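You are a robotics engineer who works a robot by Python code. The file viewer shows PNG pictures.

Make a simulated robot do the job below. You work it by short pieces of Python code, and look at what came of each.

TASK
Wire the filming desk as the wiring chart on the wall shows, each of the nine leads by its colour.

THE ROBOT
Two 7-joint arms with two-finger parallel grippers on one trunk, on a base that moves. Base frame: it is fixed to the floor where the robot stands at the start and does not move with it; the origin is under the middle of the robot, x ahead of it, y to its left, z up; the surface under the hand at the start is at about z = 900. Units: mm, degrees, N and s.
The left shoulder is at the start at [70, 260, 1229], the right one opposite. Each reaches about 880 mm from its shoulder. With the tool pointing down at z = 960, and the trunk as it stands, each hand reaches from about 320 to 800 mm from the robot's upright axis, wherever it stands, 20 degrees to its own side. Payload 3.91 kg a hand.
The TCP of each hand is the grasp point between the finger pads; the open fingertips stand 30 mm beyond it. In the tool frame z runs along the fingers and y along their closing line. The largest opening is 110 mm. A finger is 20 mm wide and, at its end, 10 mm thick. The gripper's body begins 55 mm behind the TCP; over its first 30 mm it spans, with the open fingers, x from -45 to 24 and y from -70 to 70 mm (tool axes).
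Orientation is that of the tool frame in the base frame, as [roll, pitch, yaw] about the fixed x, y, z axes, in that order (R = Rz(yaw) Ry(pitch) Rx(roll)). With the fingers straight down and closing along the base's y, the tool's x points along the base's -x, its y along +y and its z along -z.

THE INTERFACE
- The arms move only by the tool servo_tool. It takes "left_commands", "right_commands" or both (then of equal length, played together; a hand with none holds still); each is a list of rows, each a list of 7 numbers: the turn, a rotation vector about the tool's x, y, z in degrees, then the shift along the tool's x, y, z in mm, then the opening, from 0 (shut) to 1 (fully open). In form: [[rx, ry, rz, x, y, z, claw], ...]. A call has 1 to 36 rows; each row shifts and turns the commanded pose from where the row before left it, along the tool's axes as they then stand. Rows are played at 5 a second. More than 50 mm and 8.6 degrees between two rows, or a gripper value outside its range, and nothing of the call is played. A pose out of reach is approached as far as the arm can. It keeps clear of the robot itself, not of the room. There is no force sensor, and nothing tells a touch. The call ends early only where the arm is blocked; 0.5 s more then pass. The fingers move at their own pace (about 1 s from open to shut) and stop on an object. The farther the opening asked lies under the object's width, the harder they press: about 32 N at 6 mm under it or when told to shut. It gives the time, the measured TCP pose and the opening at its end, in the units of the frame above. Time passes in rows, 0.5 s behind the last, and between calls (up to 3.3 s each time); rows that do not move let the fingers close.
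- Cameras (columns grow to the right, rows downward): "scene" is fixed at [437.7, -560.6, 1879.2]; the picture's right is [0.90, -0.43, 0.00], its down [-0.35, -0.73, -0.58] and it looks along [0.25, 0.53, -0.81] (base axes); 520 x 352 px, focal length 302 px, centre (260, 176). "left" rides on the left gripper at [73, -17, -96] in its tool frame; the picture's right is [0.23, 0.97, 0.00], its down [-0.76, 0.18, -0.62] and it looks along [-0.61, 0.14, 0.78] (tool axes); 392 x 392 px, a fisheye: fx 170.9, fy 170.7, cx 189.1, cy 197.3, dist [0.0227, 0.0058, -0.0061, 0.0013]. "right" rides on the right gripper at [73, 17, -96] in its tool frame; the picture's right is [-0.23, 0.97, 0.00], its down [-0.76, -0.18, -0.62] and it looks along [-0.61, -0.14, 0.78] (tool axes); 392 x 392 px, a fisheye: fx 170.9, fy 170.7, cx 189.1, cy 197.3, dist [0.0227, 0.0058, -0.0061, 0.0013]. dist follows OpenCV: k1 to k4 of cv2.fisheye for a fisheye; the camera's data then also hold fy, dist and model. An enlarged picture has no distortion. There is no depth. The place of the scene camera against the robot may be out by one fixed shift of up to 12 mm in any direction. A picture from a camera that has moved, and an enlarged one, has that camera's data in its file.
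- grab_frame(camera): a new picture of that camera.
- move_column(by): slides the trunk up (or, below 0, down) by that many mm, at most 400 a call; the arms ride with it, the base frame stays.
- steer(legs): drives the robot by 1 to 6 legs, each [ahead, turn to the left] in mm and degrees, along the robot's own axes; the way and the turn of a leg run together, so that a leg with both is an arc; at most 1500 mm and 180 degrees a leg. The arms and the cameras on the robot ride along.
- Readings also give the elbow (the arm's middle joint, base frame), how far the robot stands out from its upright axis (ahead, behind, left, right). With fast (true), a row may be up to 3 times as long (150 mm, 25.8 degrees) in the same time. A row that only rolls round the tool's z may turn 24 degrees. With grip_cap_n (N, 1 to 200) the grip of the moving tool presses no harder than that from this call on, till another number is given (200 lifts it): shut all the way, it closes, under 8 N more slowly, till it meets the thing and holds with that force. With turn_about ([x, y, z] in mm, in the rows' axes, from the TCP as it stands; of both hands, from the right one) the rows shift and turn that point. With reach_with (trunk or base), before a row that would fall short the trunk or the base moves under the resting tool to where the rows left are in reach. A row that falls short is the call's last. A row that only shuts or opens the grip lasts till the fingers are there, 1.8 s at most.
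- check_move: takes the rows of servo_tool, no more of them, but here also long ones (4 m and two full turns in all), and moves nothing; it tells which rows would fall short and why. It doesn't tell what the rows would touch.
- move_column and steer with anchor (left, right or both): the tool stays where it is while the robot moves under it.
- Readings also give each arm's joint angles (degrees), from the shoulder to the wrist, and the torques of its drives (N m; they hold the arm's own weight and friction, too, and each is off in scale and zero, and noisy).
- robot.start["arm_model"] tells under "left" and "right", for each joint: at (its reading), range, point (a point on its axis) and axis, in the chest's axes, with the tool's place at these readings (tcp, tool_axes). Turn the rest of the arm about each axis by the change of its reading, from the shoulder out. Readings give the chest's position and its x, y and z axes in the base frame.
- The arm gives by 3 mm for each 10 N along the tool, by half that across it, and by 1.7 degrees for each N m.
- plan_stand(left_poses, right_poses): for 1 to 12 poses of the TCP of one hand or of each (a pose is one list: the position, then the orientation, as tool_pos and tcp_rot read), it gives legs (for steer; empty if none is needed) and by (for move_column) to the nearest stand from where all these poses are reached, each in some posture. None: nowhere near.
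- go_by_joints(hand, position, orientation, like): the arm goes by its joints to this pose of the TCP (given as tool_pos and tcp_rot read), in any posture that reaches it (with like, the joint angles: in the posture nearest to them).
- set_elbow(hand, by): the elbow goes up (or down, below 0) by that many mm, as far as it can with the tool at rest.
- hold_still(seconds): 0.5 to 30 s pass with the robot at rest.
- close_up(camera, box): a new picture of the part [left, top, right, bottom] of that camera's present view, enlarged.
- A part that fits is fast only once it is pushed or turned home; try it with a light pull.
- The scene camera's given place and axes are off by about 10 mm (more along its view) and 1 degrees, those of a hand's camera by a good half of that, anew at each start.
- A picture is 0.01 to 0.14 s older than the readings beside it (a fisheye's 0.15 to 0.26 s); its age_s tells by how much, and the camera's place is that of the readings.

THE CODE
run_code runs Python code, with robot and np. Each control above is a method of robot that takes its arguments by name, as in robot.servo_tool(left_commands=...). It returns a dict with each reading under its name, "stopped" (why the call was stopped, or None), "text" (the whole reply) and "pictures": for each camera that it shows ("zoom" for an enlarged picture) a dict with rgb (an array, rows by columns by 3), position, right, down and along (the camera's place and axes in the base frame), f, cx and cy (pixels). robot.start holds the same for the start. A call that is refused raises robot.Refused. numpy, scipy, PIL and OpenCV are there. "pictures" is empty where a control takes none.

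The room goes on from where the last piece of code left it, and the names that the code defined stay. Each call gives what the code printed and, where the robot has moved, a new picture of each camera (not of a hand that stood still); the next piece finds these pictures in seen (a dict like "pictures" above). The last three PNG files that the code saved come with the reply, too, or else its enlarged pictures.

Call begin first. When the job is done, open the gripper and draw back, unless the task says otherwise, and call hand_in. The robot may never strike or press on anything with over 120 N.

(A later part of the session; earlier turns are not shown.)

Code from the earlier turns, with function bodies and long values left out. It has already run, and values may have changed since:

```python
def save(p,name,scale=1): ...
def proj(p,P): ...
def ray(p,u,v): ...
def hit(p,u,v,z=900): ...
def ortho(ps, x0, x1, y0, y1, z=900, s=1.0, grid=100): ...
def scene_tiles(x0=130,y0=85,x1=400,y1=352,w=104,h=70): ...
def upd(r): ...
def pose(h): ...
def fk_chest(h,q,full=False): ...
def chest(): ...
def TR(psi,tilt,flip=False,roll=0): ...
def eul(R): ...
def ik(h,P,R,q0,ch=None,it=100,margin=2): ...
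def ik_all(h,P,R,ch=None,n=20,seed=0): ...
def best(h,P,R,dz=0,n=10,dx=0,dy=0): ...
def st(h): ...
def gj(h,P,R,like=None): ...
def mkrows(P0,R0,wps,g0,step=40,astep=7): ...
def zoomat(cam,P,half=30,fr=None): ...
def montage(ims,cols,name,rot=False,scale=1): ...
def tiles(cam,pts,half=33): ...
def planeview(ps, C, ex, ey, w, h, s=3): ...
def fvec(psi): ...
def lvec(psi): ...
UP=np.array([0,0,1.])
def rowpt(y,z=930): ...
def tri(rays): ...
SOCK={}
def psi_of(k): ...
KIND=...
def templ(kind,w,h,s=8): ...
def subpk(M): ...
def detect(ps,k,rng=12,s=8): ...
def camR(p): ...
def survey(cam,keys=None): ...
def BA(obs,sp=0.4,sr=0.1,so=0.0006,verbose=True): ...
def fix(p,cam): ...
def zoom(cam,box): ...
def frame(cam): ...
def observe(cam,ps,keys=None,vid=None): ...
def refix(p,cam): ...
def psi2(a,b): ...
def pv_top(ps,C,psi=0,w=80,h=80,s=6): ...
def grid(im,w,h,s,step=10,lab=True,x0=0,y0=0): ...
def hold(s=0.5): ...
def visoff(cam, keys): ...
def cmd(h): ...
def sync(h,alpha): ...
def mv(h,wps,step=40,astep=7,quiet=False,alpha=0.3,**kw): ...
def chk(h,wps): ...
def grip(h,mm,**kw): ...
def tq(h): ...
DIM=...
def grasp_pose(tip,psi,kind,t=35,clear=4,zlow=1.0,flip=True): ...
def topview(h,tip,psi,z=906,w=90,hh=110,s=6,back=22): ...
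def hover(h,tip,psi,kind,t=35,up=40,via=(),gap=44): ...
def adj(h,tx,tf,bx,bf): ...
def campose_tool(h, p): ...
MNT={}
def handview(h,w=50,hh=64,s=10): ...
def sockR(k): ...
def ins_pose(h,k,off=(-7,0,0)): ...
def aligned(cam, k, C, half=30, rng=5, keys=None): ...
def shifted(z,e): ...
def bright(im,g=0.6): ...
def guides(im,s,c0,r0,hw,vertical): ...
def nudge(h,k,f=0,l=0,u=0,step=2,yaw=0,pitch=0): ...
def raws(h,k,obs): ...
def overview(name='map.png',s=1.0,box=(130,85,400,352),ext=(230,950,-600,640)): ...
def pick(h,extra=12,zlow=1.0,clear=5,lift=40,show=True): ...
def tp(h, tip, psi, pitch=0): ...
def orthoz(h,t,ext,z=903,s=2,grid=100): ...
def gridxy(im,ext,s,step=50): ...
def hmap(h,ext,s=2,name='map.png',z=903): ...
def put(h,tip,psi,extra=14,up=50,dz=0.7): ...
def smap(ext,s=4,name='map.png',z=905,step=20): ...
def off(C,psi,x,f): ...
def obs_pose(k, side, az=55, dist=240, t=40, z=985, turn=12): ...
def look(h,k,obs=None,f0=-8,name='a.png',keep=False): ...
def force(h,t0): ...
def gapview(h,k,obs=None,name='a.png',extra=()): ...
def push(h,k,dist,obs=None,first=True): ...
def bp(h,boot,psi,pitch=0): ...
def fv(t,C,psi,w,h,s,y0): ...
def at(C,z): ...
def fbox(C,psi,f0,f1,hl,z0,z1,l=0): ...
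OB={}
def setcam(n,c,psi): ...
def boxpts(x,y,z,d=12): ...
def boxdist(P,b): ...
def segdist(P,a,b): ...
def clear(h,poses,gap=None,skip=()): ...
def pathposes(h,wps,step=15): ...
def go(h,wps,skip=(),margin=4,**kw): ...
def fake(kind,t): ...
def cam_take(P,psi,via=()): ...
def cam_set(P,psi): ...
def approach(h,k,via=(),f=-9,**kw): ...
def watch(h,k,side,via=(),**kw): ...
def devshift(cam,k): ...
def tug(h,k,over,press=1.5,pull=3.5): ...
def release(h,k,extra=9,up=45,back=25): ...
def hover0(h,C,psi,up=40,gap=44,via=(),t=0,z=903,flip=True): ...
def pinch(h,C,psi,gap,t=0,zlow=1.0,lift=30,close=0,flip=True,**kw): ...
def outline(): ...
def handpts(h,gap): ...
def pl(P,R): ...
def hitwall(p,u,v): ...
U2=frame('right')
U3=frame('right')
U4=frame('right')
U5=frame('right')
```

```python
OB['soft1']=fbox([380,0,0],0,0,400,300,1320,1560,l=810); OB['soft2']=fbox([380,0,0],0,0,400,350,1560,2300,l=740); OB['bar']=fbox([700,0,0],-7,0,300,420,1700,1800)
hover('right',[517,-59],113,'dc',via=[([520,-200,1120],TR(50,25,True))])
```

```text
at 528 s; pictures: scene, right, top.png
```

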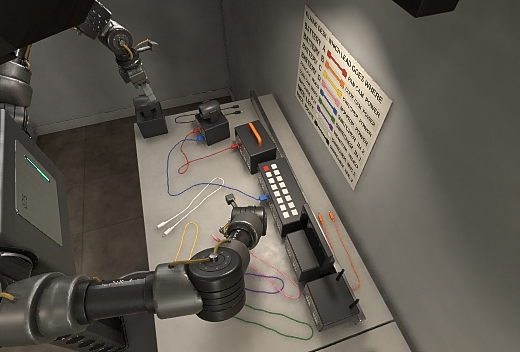

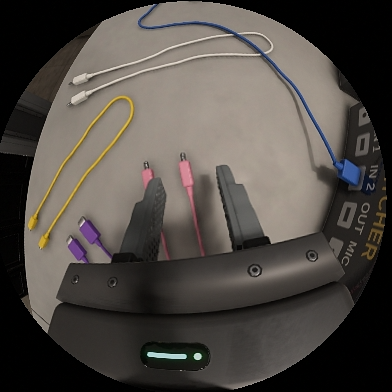

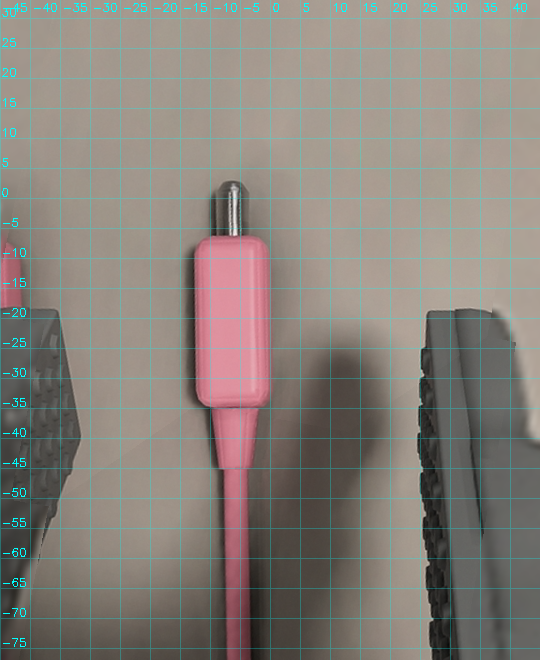

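```python
adj('right',-6.3,2.8,-5.6,-45); pick('right',clear=6,show=False)
approach('right','mP',via=[tp('right',[560,-90,1020],70),tp('right',[620,-200,1020],15),tp('right',[630,-255,975],-8)])
watch('left','mP',1,via=[([500,150,1150],TR(-40,25,True))])
o=look('right','mP','left')
```

```text
picked; err at grasp [ 1.67  0.34 -0.31] gap 11.1
right det shift [-0.86  1.13 -0.09] scores 0.91 0.97 cam at [-37. -17. 142.] 
left det shift [-0.19  0.76 -1.05] scores 0.98 0.99 cam at [-126.  207.  174.] u_true=u_seen+0.84*l
at 546 s; pictures: scene, right, left, a.png
```

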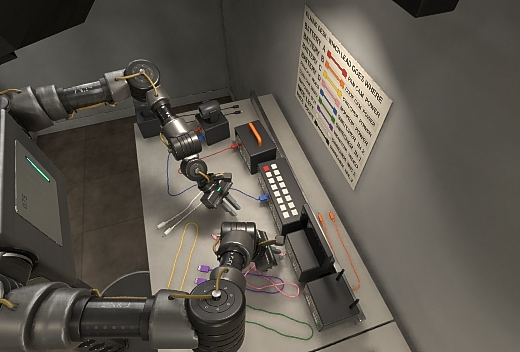

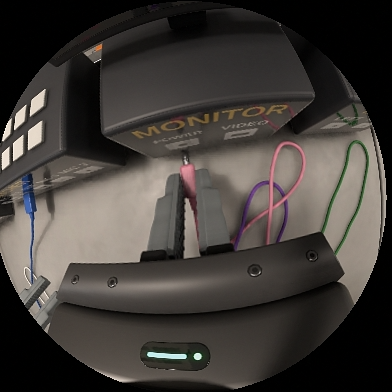

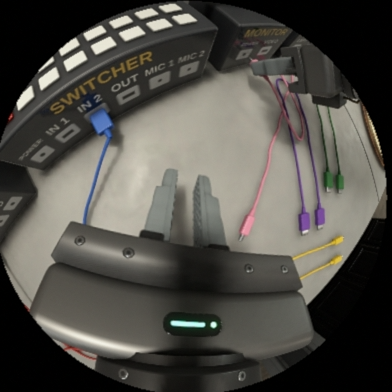

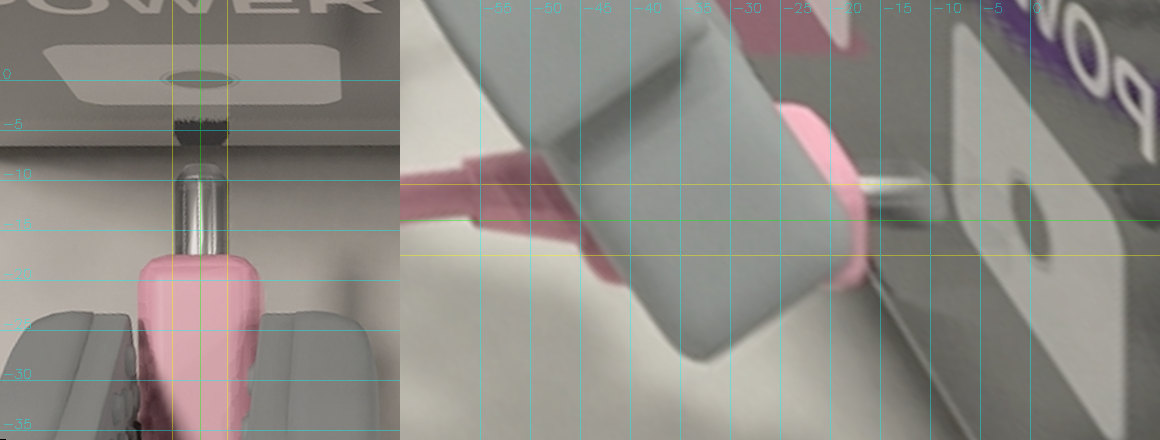

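```python
nudge('right','mP',2,0,-3.0); o=look('right','mP','left')
```

```text
right det shift [-0.45  0.64 -0.04] scores 0.90 0.96 cam at [-35. -16. 138.] 
left det shift [-0.27  0.61 -0.93] scores 0.95 0.97 cam at [-126.  207.  174.] u_true=u_seen+0.84*l
at 547 s; pictures: scene, a.png
```

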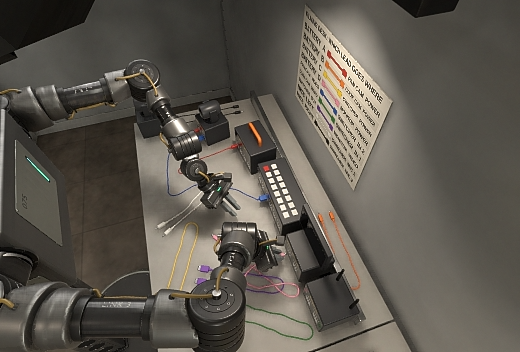

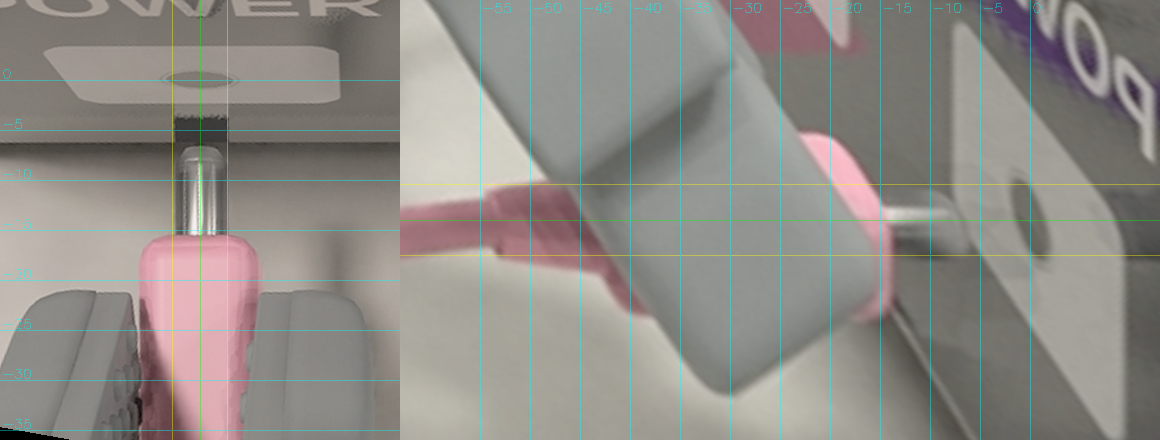

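```python
def seat(h,k,front,obs,over=6.3):
    a=push(h,k,front+over-3,obs); b=push(h,k,3,obs,False); montage(a+b,len(a+b),'a.png')
seat('right','mP',15.9,'left')
```

```text
lag [-3.09  0.29  1.85] force [ 6.51  0.57 -0.33]
right at [ 645.3 -259.3  962.8] err [-4.79  0.36  0.45] rot err [0.   0.62 0.25] gap 11.0
lag [-4.79 -0.33  0.45] force [ 8.72  1.06 -0.04]
at 551 s; pictures: scene, right, a.png
```

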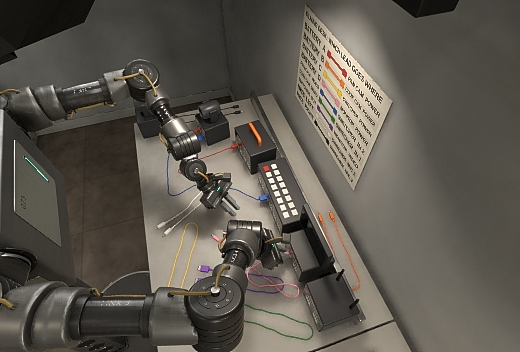

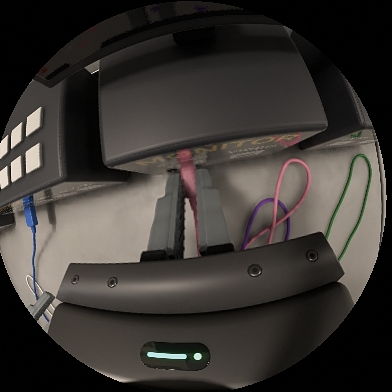

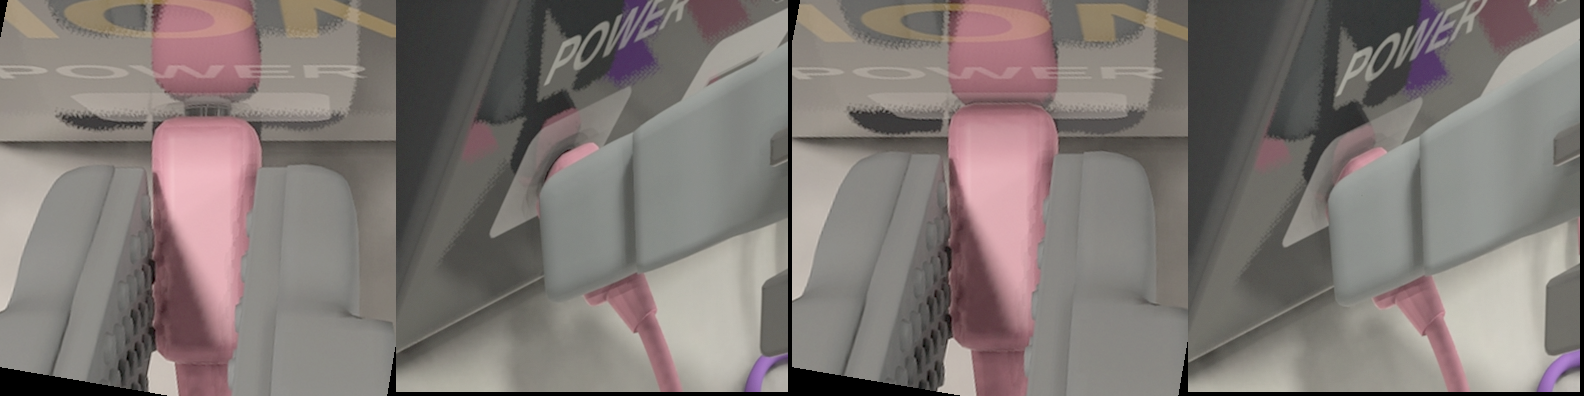

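```python
def finish(h,k,obs,over=5.5,press=1.5,**kw):
    a=tug(h,k,over,press=press); release(h,k,**kw); b=gapview(h,k,obs); montage(a+b,len(a+b),'a.png')
finish('right','mP','left')
go('left',[([560,30,1100],TR(-50,35,True)),([500,230,1180],TR(-30,20,True))])
go('right',[([600,-240,1080],TR(0,30,True)),([520,-150,1080],TR(60,35,True))]); hold()
hmap('right',(380,700,-480,0),s=1.8)
```

```text
right at [ 645.4 -259.3  962.9] err [-6.17  0.58  0.55] rot err [0.02 0.71 0.25] gap 11.0
press [10.64  0.36  2.15] pull [-2.96  0.9  -5.78]
near [(10.6, 'finger', 'mon', 0), (51.4, 'finger', 'sw', 0)]
at 564 s; pictures: scene, right, left, a.png, map.png
```

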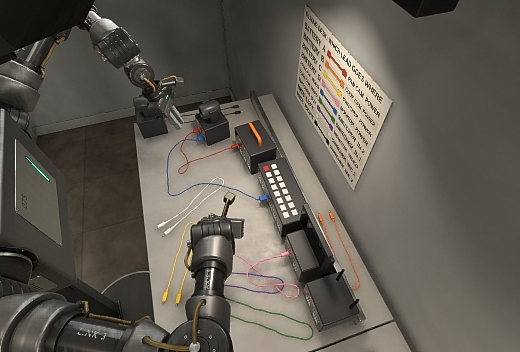

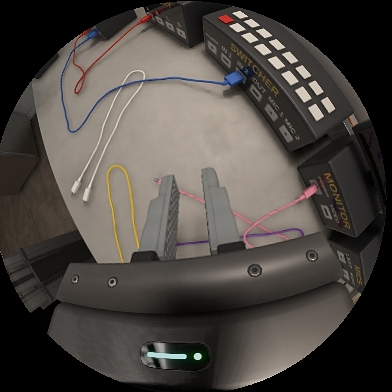

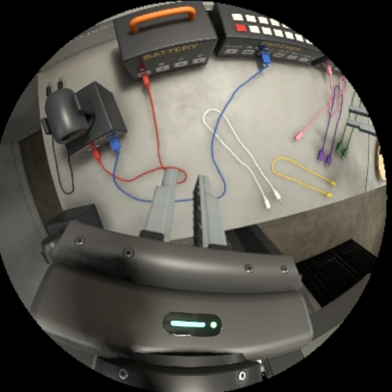

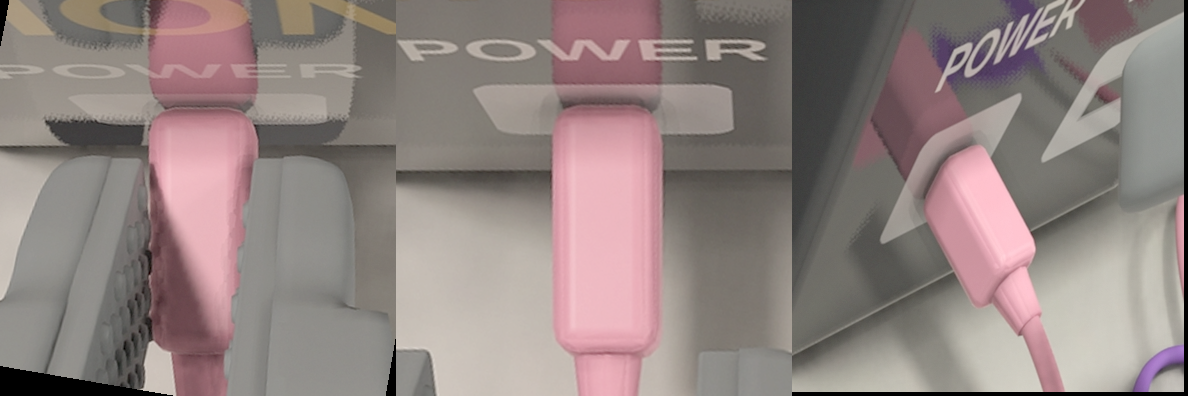

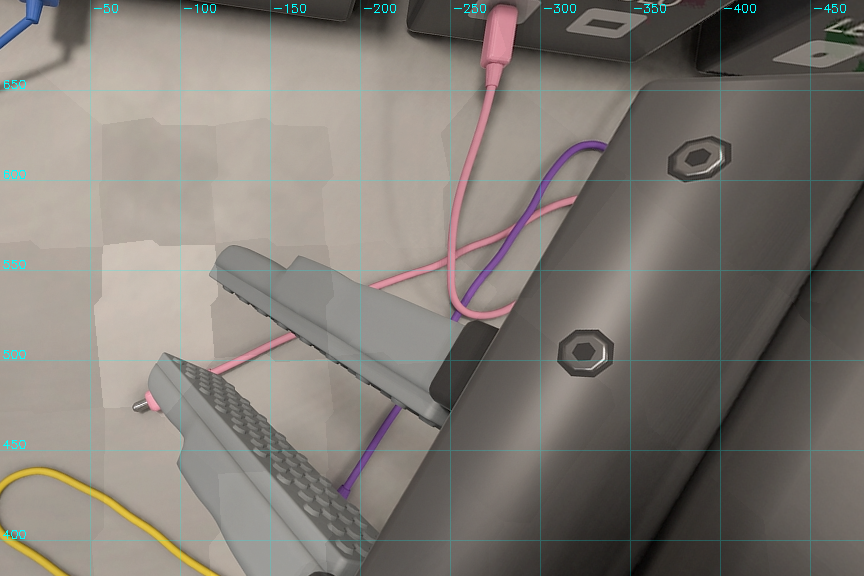

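```python
go('right',[([520,-250,1080],TR(10,35,True)),([500,-330,1060],TR(-5,40,True))]); grip('right',0); hold()
hmap('right',(440,700,-470,-120),s=3.4)
```

```text
at 568 s; pictures: scene, right, map.png
```

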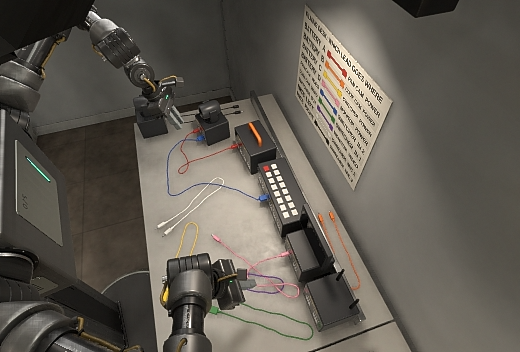

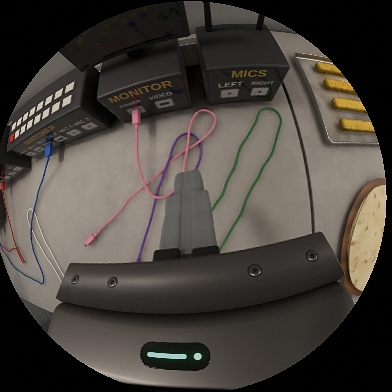

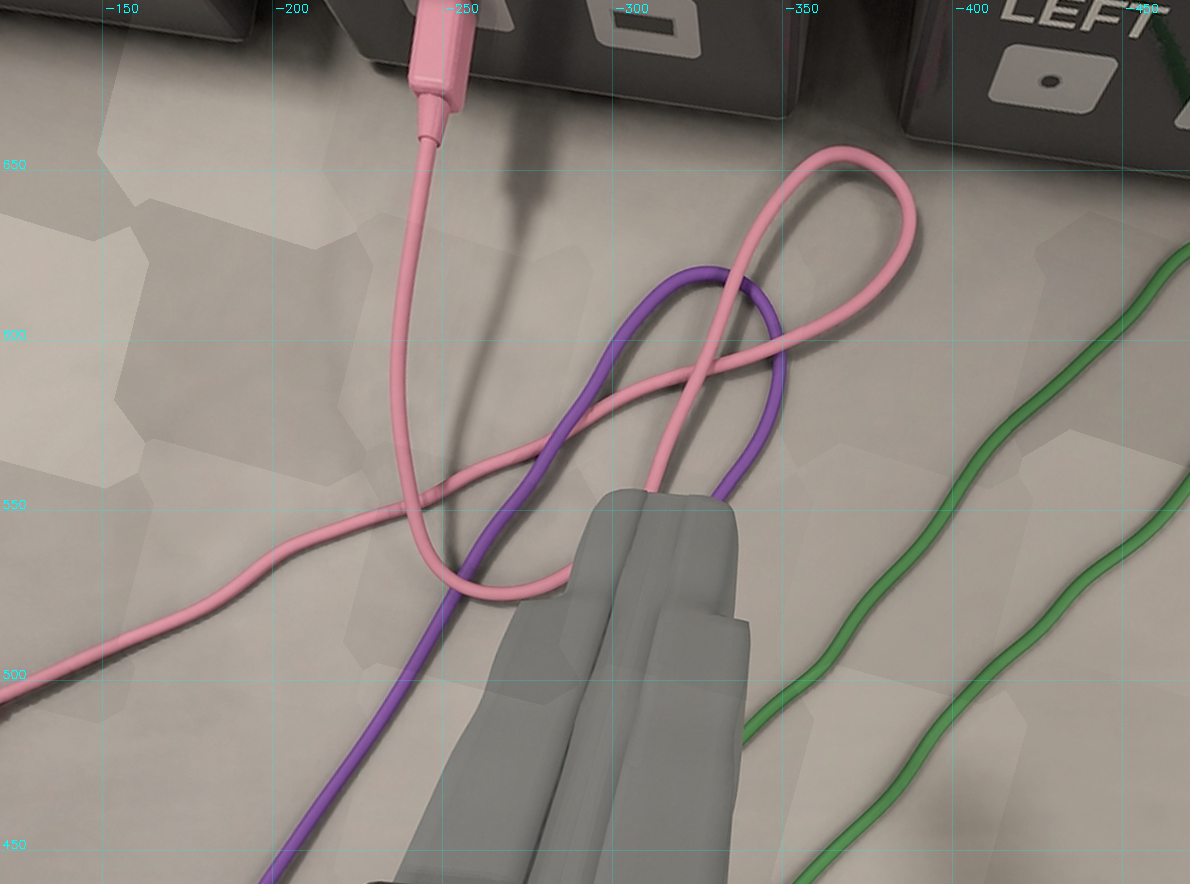

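```python
hover('right',[396,-170],150,'v',via=[([480,-260,1080],TR(70,30,True))],gap=50)
```

```text
at 574 s; pictures: scene, right, top.png
```

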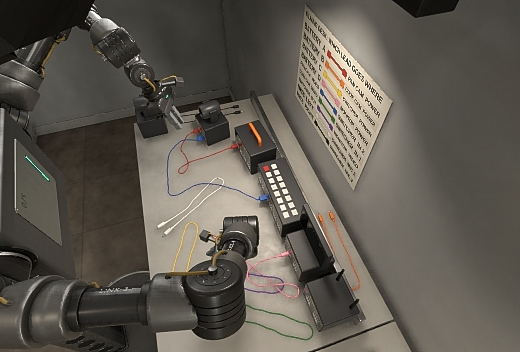

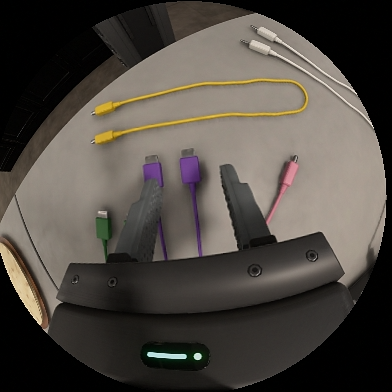

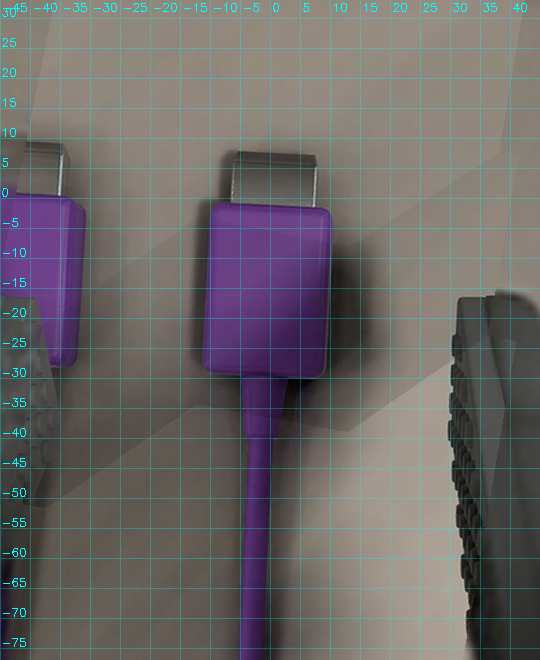

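```python
adj('right',0.7,7.6,-1.7,-39.5); pick('right',extra=9,clear=5.5,show=False,lift=50)
approach('right','sO',via=[tp('right',[470,-120,985],110),tp('right',[570,-85,985],50),tp('right',[650,-75,970],-3)])
watch('left','sO',1)
o=look('right','sO','left')
```

```text
picked; err at grasp [ 0.44 -1.12 -0.21] gap 18.7
right det shift [-0.35  0.51 -0.03] scores 0.87 0.94 cam at [-37. -18. 142.] 
left det shift [-0.26 -0.43  0.33] scores 0.96 0.98 cam at [-127.  209.  174.] u_true=u_seen+0.83*l
at 590 s; pictures: scene, right, left, a.png
```

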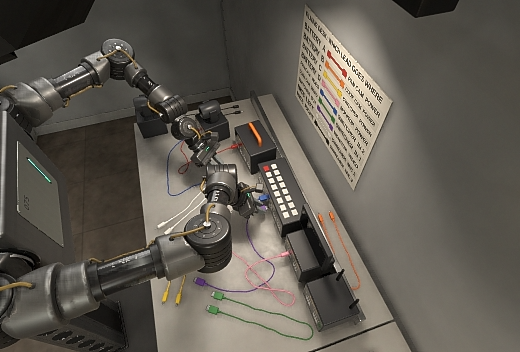

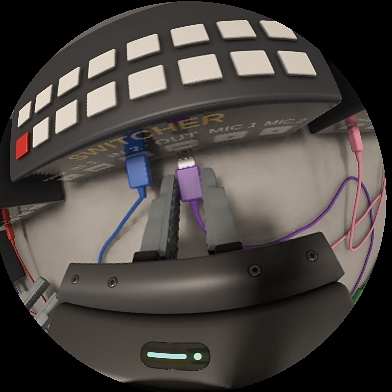

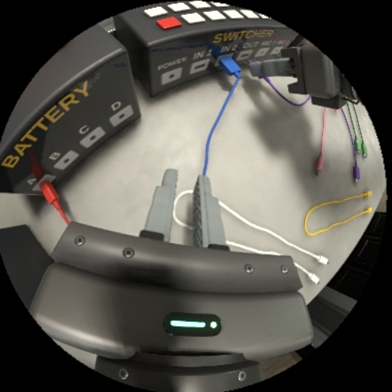

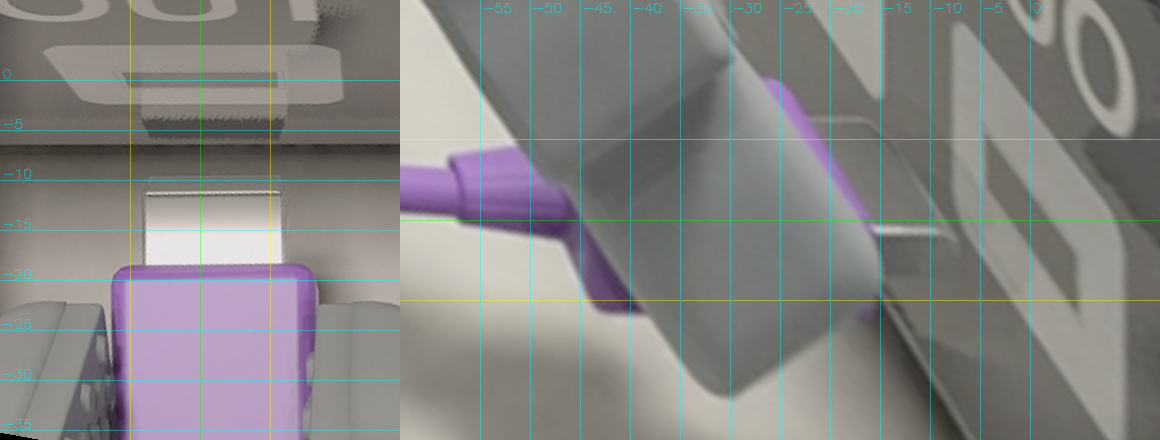

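```python
nudge('right','sO',2,1.4,-1.1,pitch=0.8); o=look('right','sO','left')
```

```text
right det shift [-0.8   0.54 -0.15] scores 0.84 0.89 cam at [-37. -16. 140.] 
left det shift [ 0.05 -0.22  0.3 ] scores 0.92 0.96 cam at [-127.  209.  174.] u_true=u_seen+0.83*l
at 591 s; pictures: scene, a.png
```

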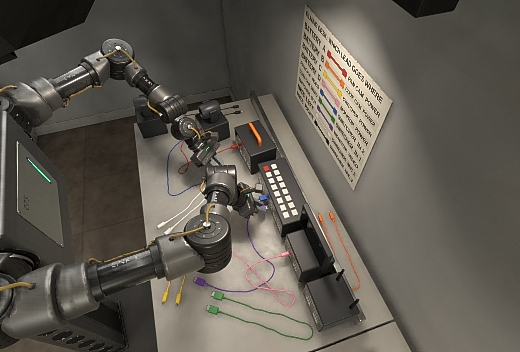

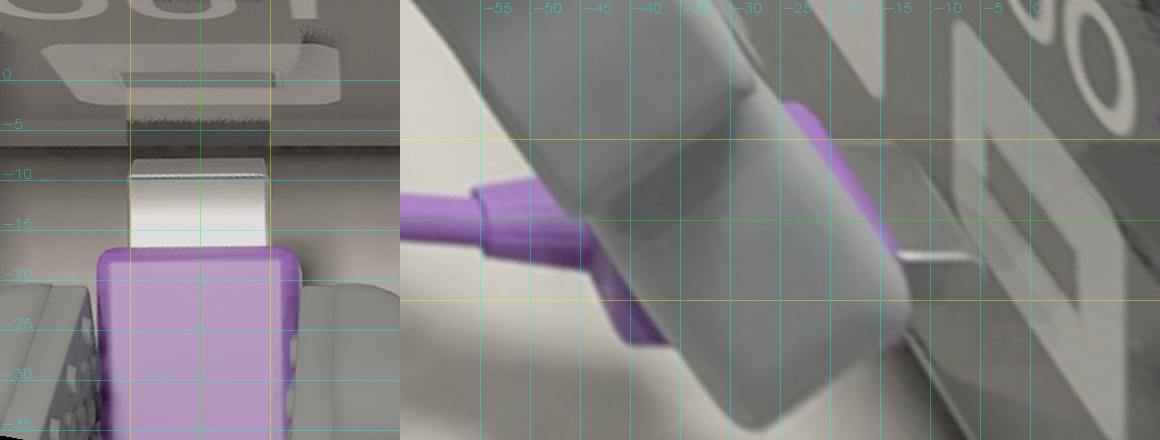

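```python
seat('right','sO',17.2,'left')
```

```text
lag [-3.25  0.92 -0.51] force [6.88 0.41 2.1 ]
right at [672.3 -77.  962.6] err [-5.36  0.3  -1.41] rot err [0.09 0.63 0.14] gap 18.8
lag [-5.35 -0.46 -1.41] force [10.09  0.5   4.09]
at 596 s; pictures: scene, right, a.png
```

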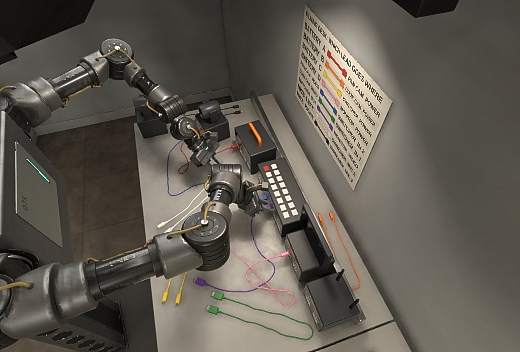

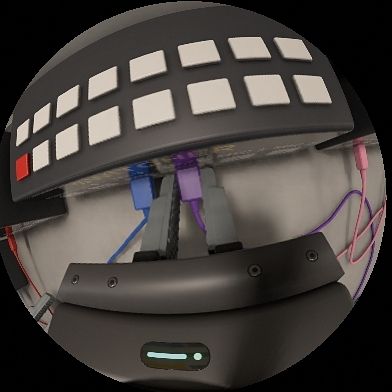

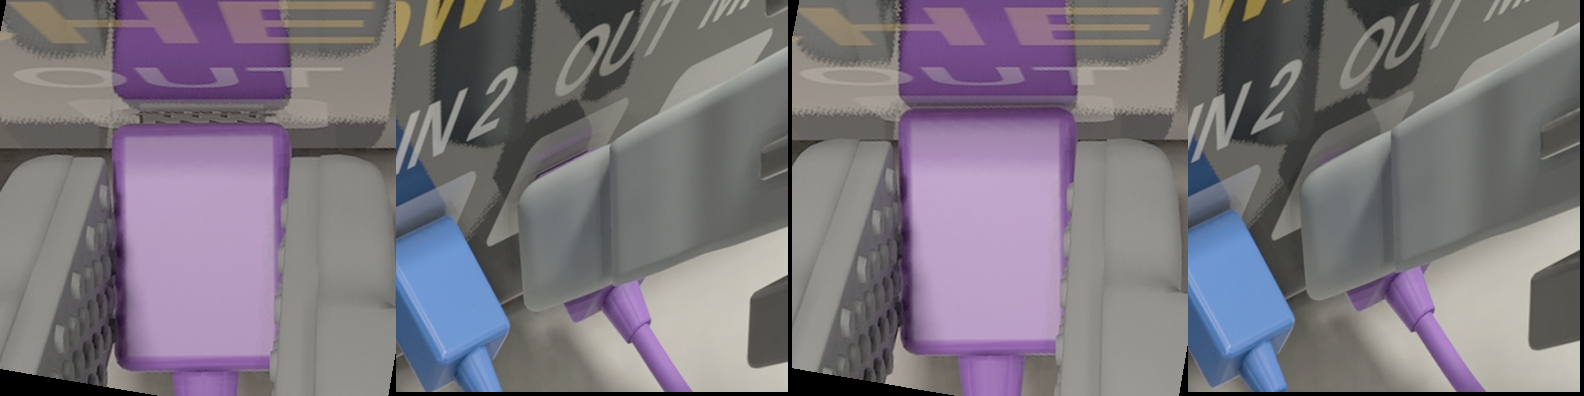

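```python
finish('right','sO','left',over=6,press=1,extra=8)
go('left',[([560,170,1100],TR(-50,35,True)),([500,260,1180],TR(-30,20,True))])
go('right',[([600,-120,1080],TR(-5,35,True)),([480,-260,1100],TR(-5,40,True),0.0)]); hold()
hmap('right',(340,710,-480,20),s=2.4)
```

```text
right at [672.4 -77.  962.6] err [-6.25  0.45 -1.41] rot err [0.01 0.64 0.08] gap 18.8
press [11.59  0.56  4.95] pull [-3.58 -0.22 -2.1 ]
near [(9.4, 'finger', 'sw', 0), (53.7, 'body', 'sw', 0)]
at 608 s; pictures: scene, right, left, a.png, map.png
```

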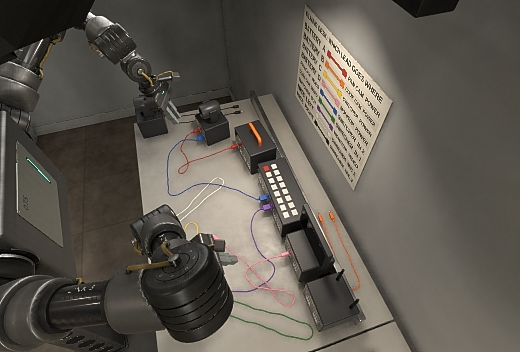

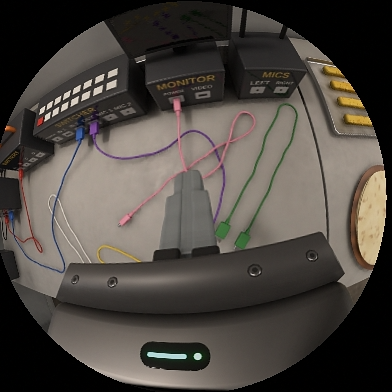

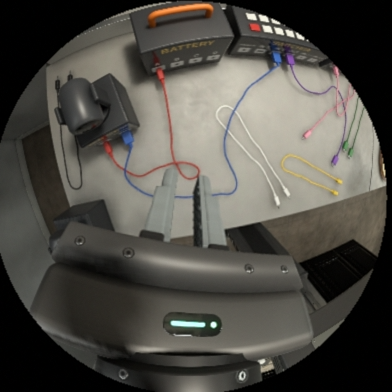

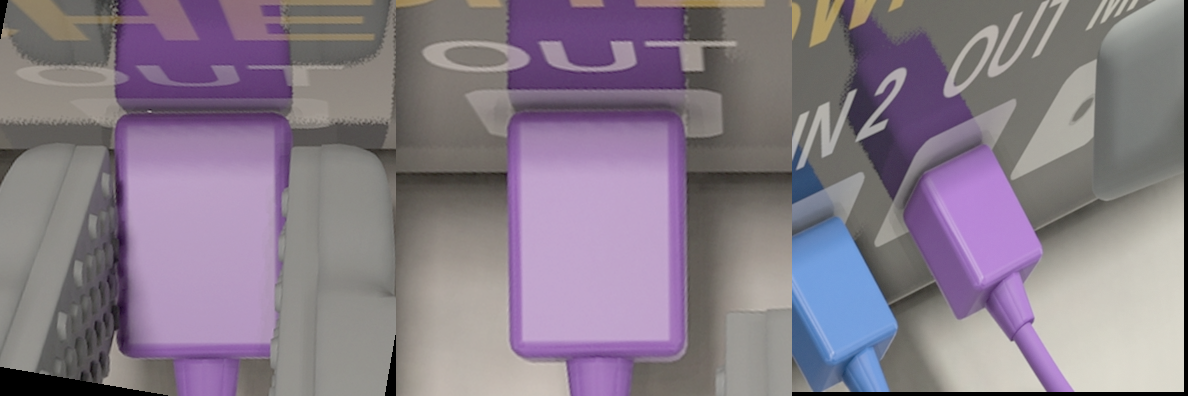

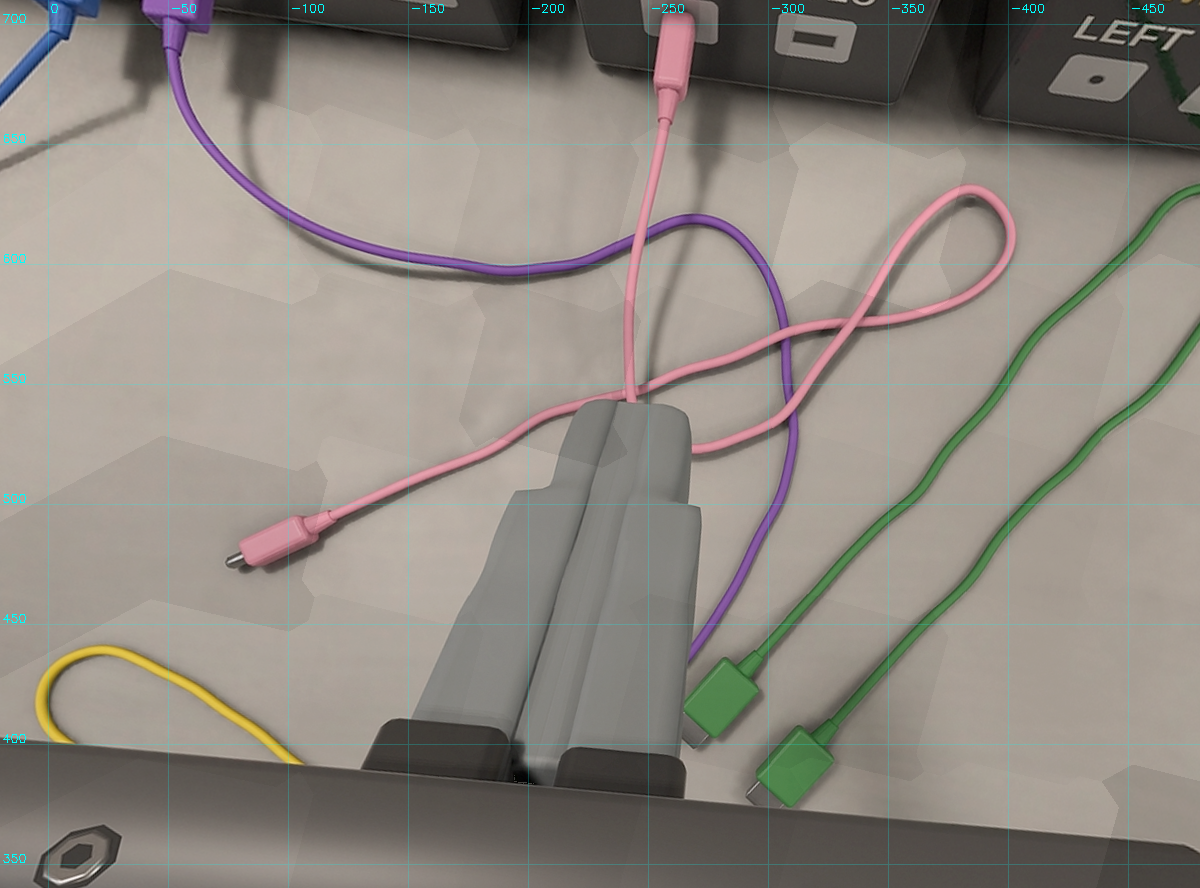

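```python
hover('right',[476,-74],114,'dc',via=[([490,-180,1060],TR(60,35,True))])
```

```text
at 612 s; pictures: scene, right, top.png
```

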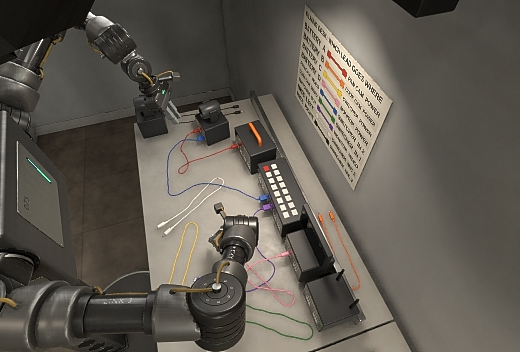

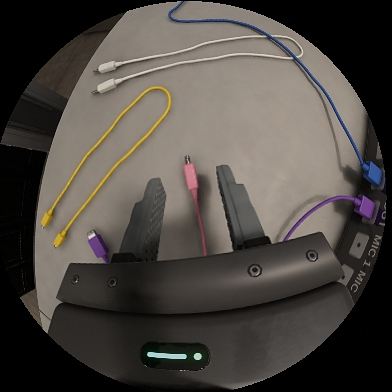

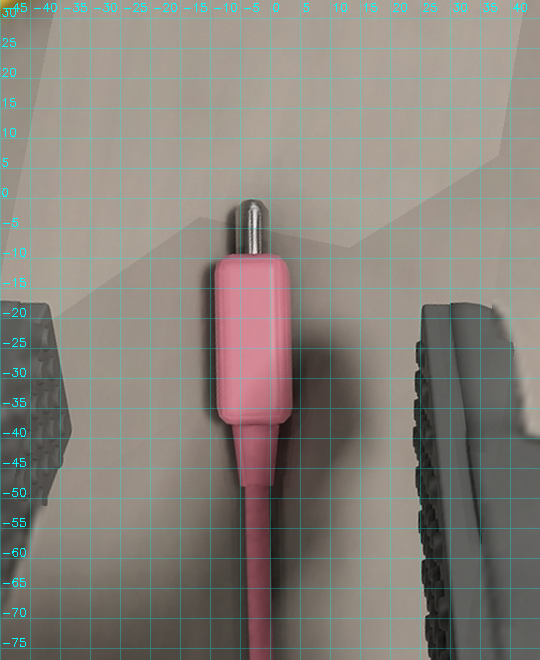

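```python
adj('right',-3.1,-0.2,-2.2,-48); pick('right',clear=5.5,show=False,lift=50)
go('left',[([470,400,1250],TR(0,10,True))])
go('right',[bp('right',[500,-20,1060],80),bp('right',[530,70,1200],30),bp('right',[560,120,1290],0)],step=18); hold(1)
save(zoomat('left',[570,-220,930],40),'a.png',2)
```

```text
picked; err at grasp [ 1.54 -1.52 -1.01] gap 11.1
at 627 s; pictures: scene, right, left, a.png
```

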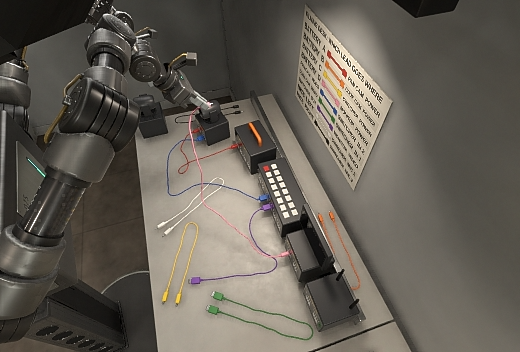

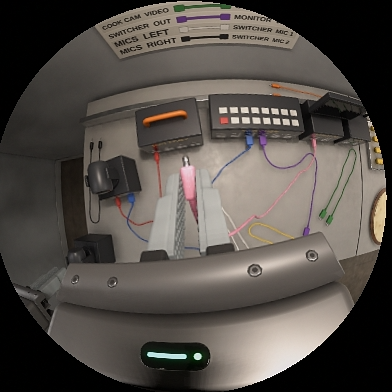

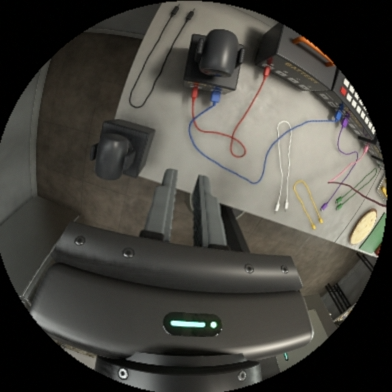

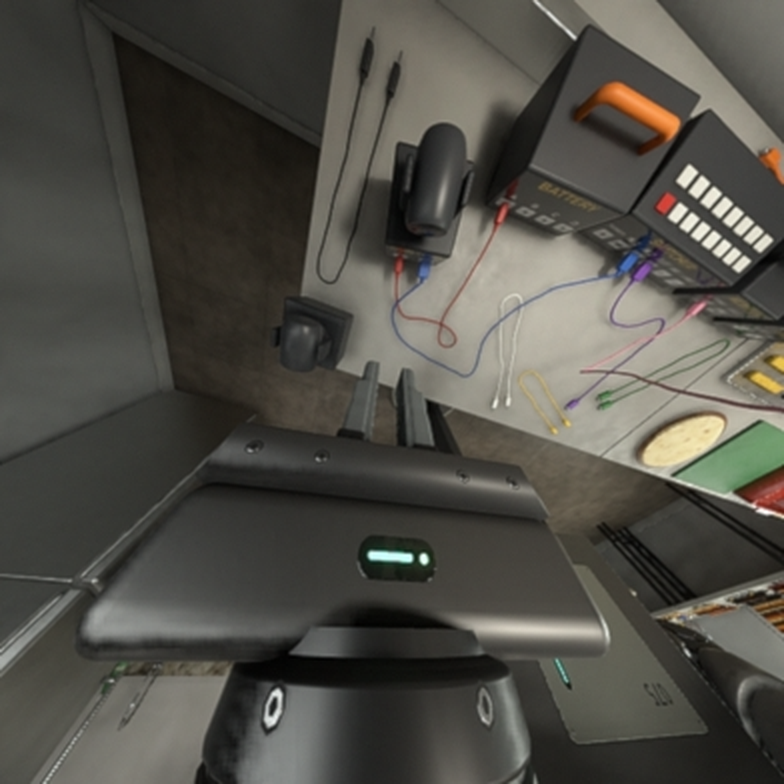

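```python
approach('right','bD',via=[bp('right',[570,70,1150],0),bp('right',[600,90,1030],-2)])
w=obs_pose('bD',1,az=52,dist=205,t=38,z=1000); print(w[0],clear('left',[w],16)[:3])
watch('left','bD',1,az=52,dist=205,t=38,z=1000,via=[([520,320,1150],TR(-40,30,True))])
o=look('right','bD','left')
```

```text
[ 587.97  288.58 1000.  ] [(-0.2, 'body', 'panhead', 0), (9.9, 'finger', 'pan', 0), (25.3, 'body', 'pan', 0)]
TOO CLOSE [(-0.2, 'body', 'panhead', 21), (9.6, 'finger', 'pan', 22), (25.3, 'body', 'pan', 22), (25.6, 'body', 'panyoke', 22)] 23 [ 587.97  288.58 1014.  ]
Traceback (most recent call last):
  File "code115", line 4, in <module>
    watch('left','bD',1,az=52,dist=205,t=38,z=1000,via=[([520,320,1150],TR(-40,30,True))])
    ~~~~~^^^^^^^^^^^^^^^^^^^^^^^^^^^^^^^^^^^^^^^^^^^^^^^^^^^^^^^^^^^^^^^^^^^^^^^^^^^^^^^^^
  File "code75", line 7, in watch
    w=obs_pose(k,side,**kw); go(h,list(via)+[(w[0]+UP*70,w[1],0.15),w]); hold()
                             ~~^^^^^^^^^^^^^^^^^^^^^^^^^^^^^^^^^^^^^^^^
  File "code72", line 47, in go
    if cl[0][0]<margin: print('TOO CLOSE',cl[:4],len(pp),pp[cl[0][3]][0]); raise RuntimeError('clearance')
                                                                           ^^^^^^^^^^^^^^^^^^^^^^^^^^^^^^^
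RuntimeError: clearance
at 632 s; pictures: scene, right
```

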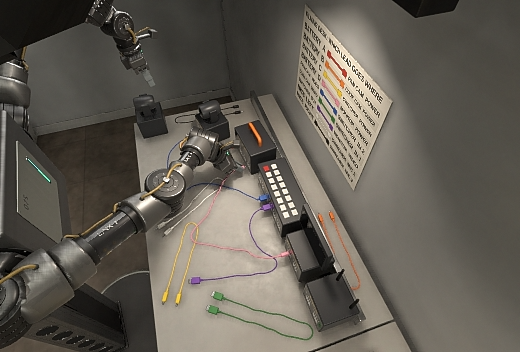

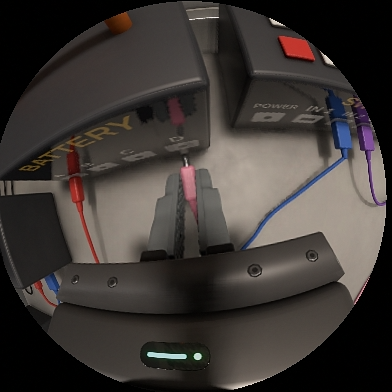

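```python
def find_obs(h,k,side,minclear=16):
    c=[]; sg=1 if h=='right' else -1
    for az in(47,53,60,68):
        for dist in(170,200,240,290):
            for z in(980,1020,1060,1110):
                for t in(25,40,55):
                    for turn in(0,20,40):
                        P,R=obs_pose(k,side,az,dist,t,z,turn); cp=P+R@MNT[h][0]; v=sockR(k).T@(cp-SOCK[k])
                        a=np.degrees(np.arctan2(abs(v[1]),-v[0])); d=MNT[h][1].T@R.T@(SOCK[k]-cp); d/=np.linalg.norm(d)
                        if not 48<a<70 or d[2]<0.55 or d[1]>-0.38: continue
                        c.append((v[2]/abs(v[1])+np.linalg.norm(v)/600,P,R))
    c.sort(key=lambda x:x[0])
    for s,P,R in c:
        if clear(h,[(P,R),(P+UP*50,R)],16)[0][0]<minclear: continue
        if 'every row' in chk(h,[(P+UP*70,R),(P,R)]): return P,R
def watch(h,k,side,via=(),**kw):
    w=find_obs(h,k,side,**kw); print('watch from',w[0],eul(w[1])); go(h,list(via)+[(w[0]+UP*70,w[1],0.15),w]); hold()
watch('left','bD',1,via=[([520,330,1170],TR(-30,30,True))])
o=look('right','bD','left')
```

```text
watch from [542.14 360.29 980.  ] [180.0, -55.00000000000001, -15.005692164075983]
right det shift [1.53 1.68 0.62] scores 0.82 0.88 cam at [-38. -17. 141.] 
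left det shift [ 0.77  0.88 -0.41] scores 0.95 0.97 cam at [-205.  257.  167.] u_true=u_seen+0.65*l
at 636 s; pictures: scene, left, a.png
```

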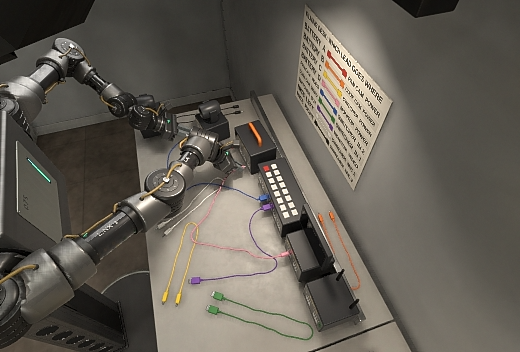

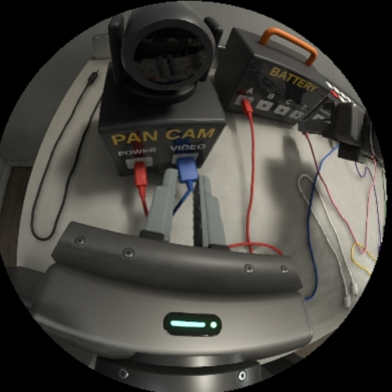

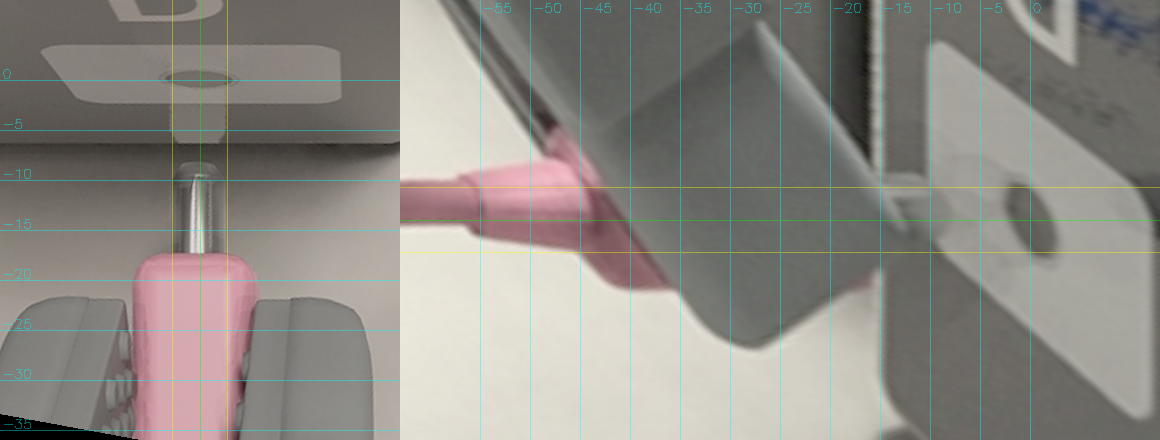

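```python
def addplug(k): OB['plug_'+k]=fbox(SOCK[k],psi_of(k),-50,0,DIM[KIND[k]]['W']/2,930,946)
for k in('bA','pP','pV','s2','sO','mP'): addplug(k)
nudge('right','bD',2,-0.2,-1.7); o=look('right','bD','left')
```

```text
right det shift [0.37 0.57 0.16] scores 0.90 0.86 cam at [-35. -17. 139.] 
left det shift [ 0.59  0.56 -0.14] scores 0.93 0.97 cam at [-205.  257.  167.] u_true=u_seen+0.65*l
at 637 s; pictures: scene, a.png
```

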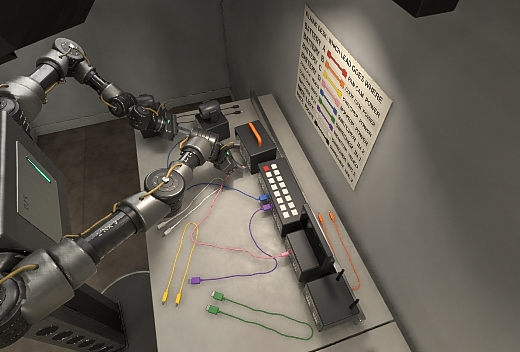

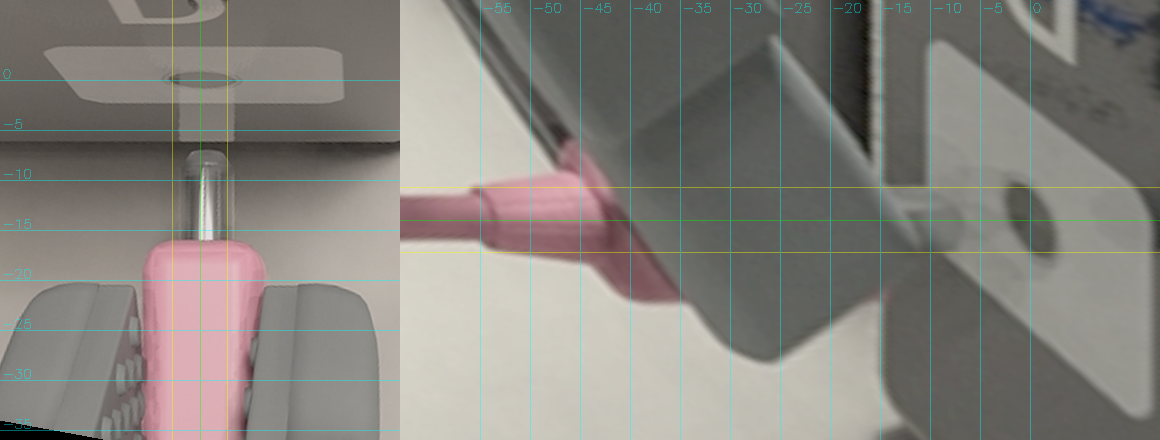

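```python
nudge('right','bD',1,0.4,0); seat('right','bD',15.5,'left')
```

```text
lag [-3.37  0.95  0.41] force [5.27 3.68 2.9 ]
right at [678.3 125.  963.5] err [-6.23  1.28  0.61] rot err [-0.31  0.52  0.14] gap 11.1
lag [-6.27  1.06  0.61] force [9.55 3.63 6.94]
at 643 s; pictures: scene, right, a.png
```

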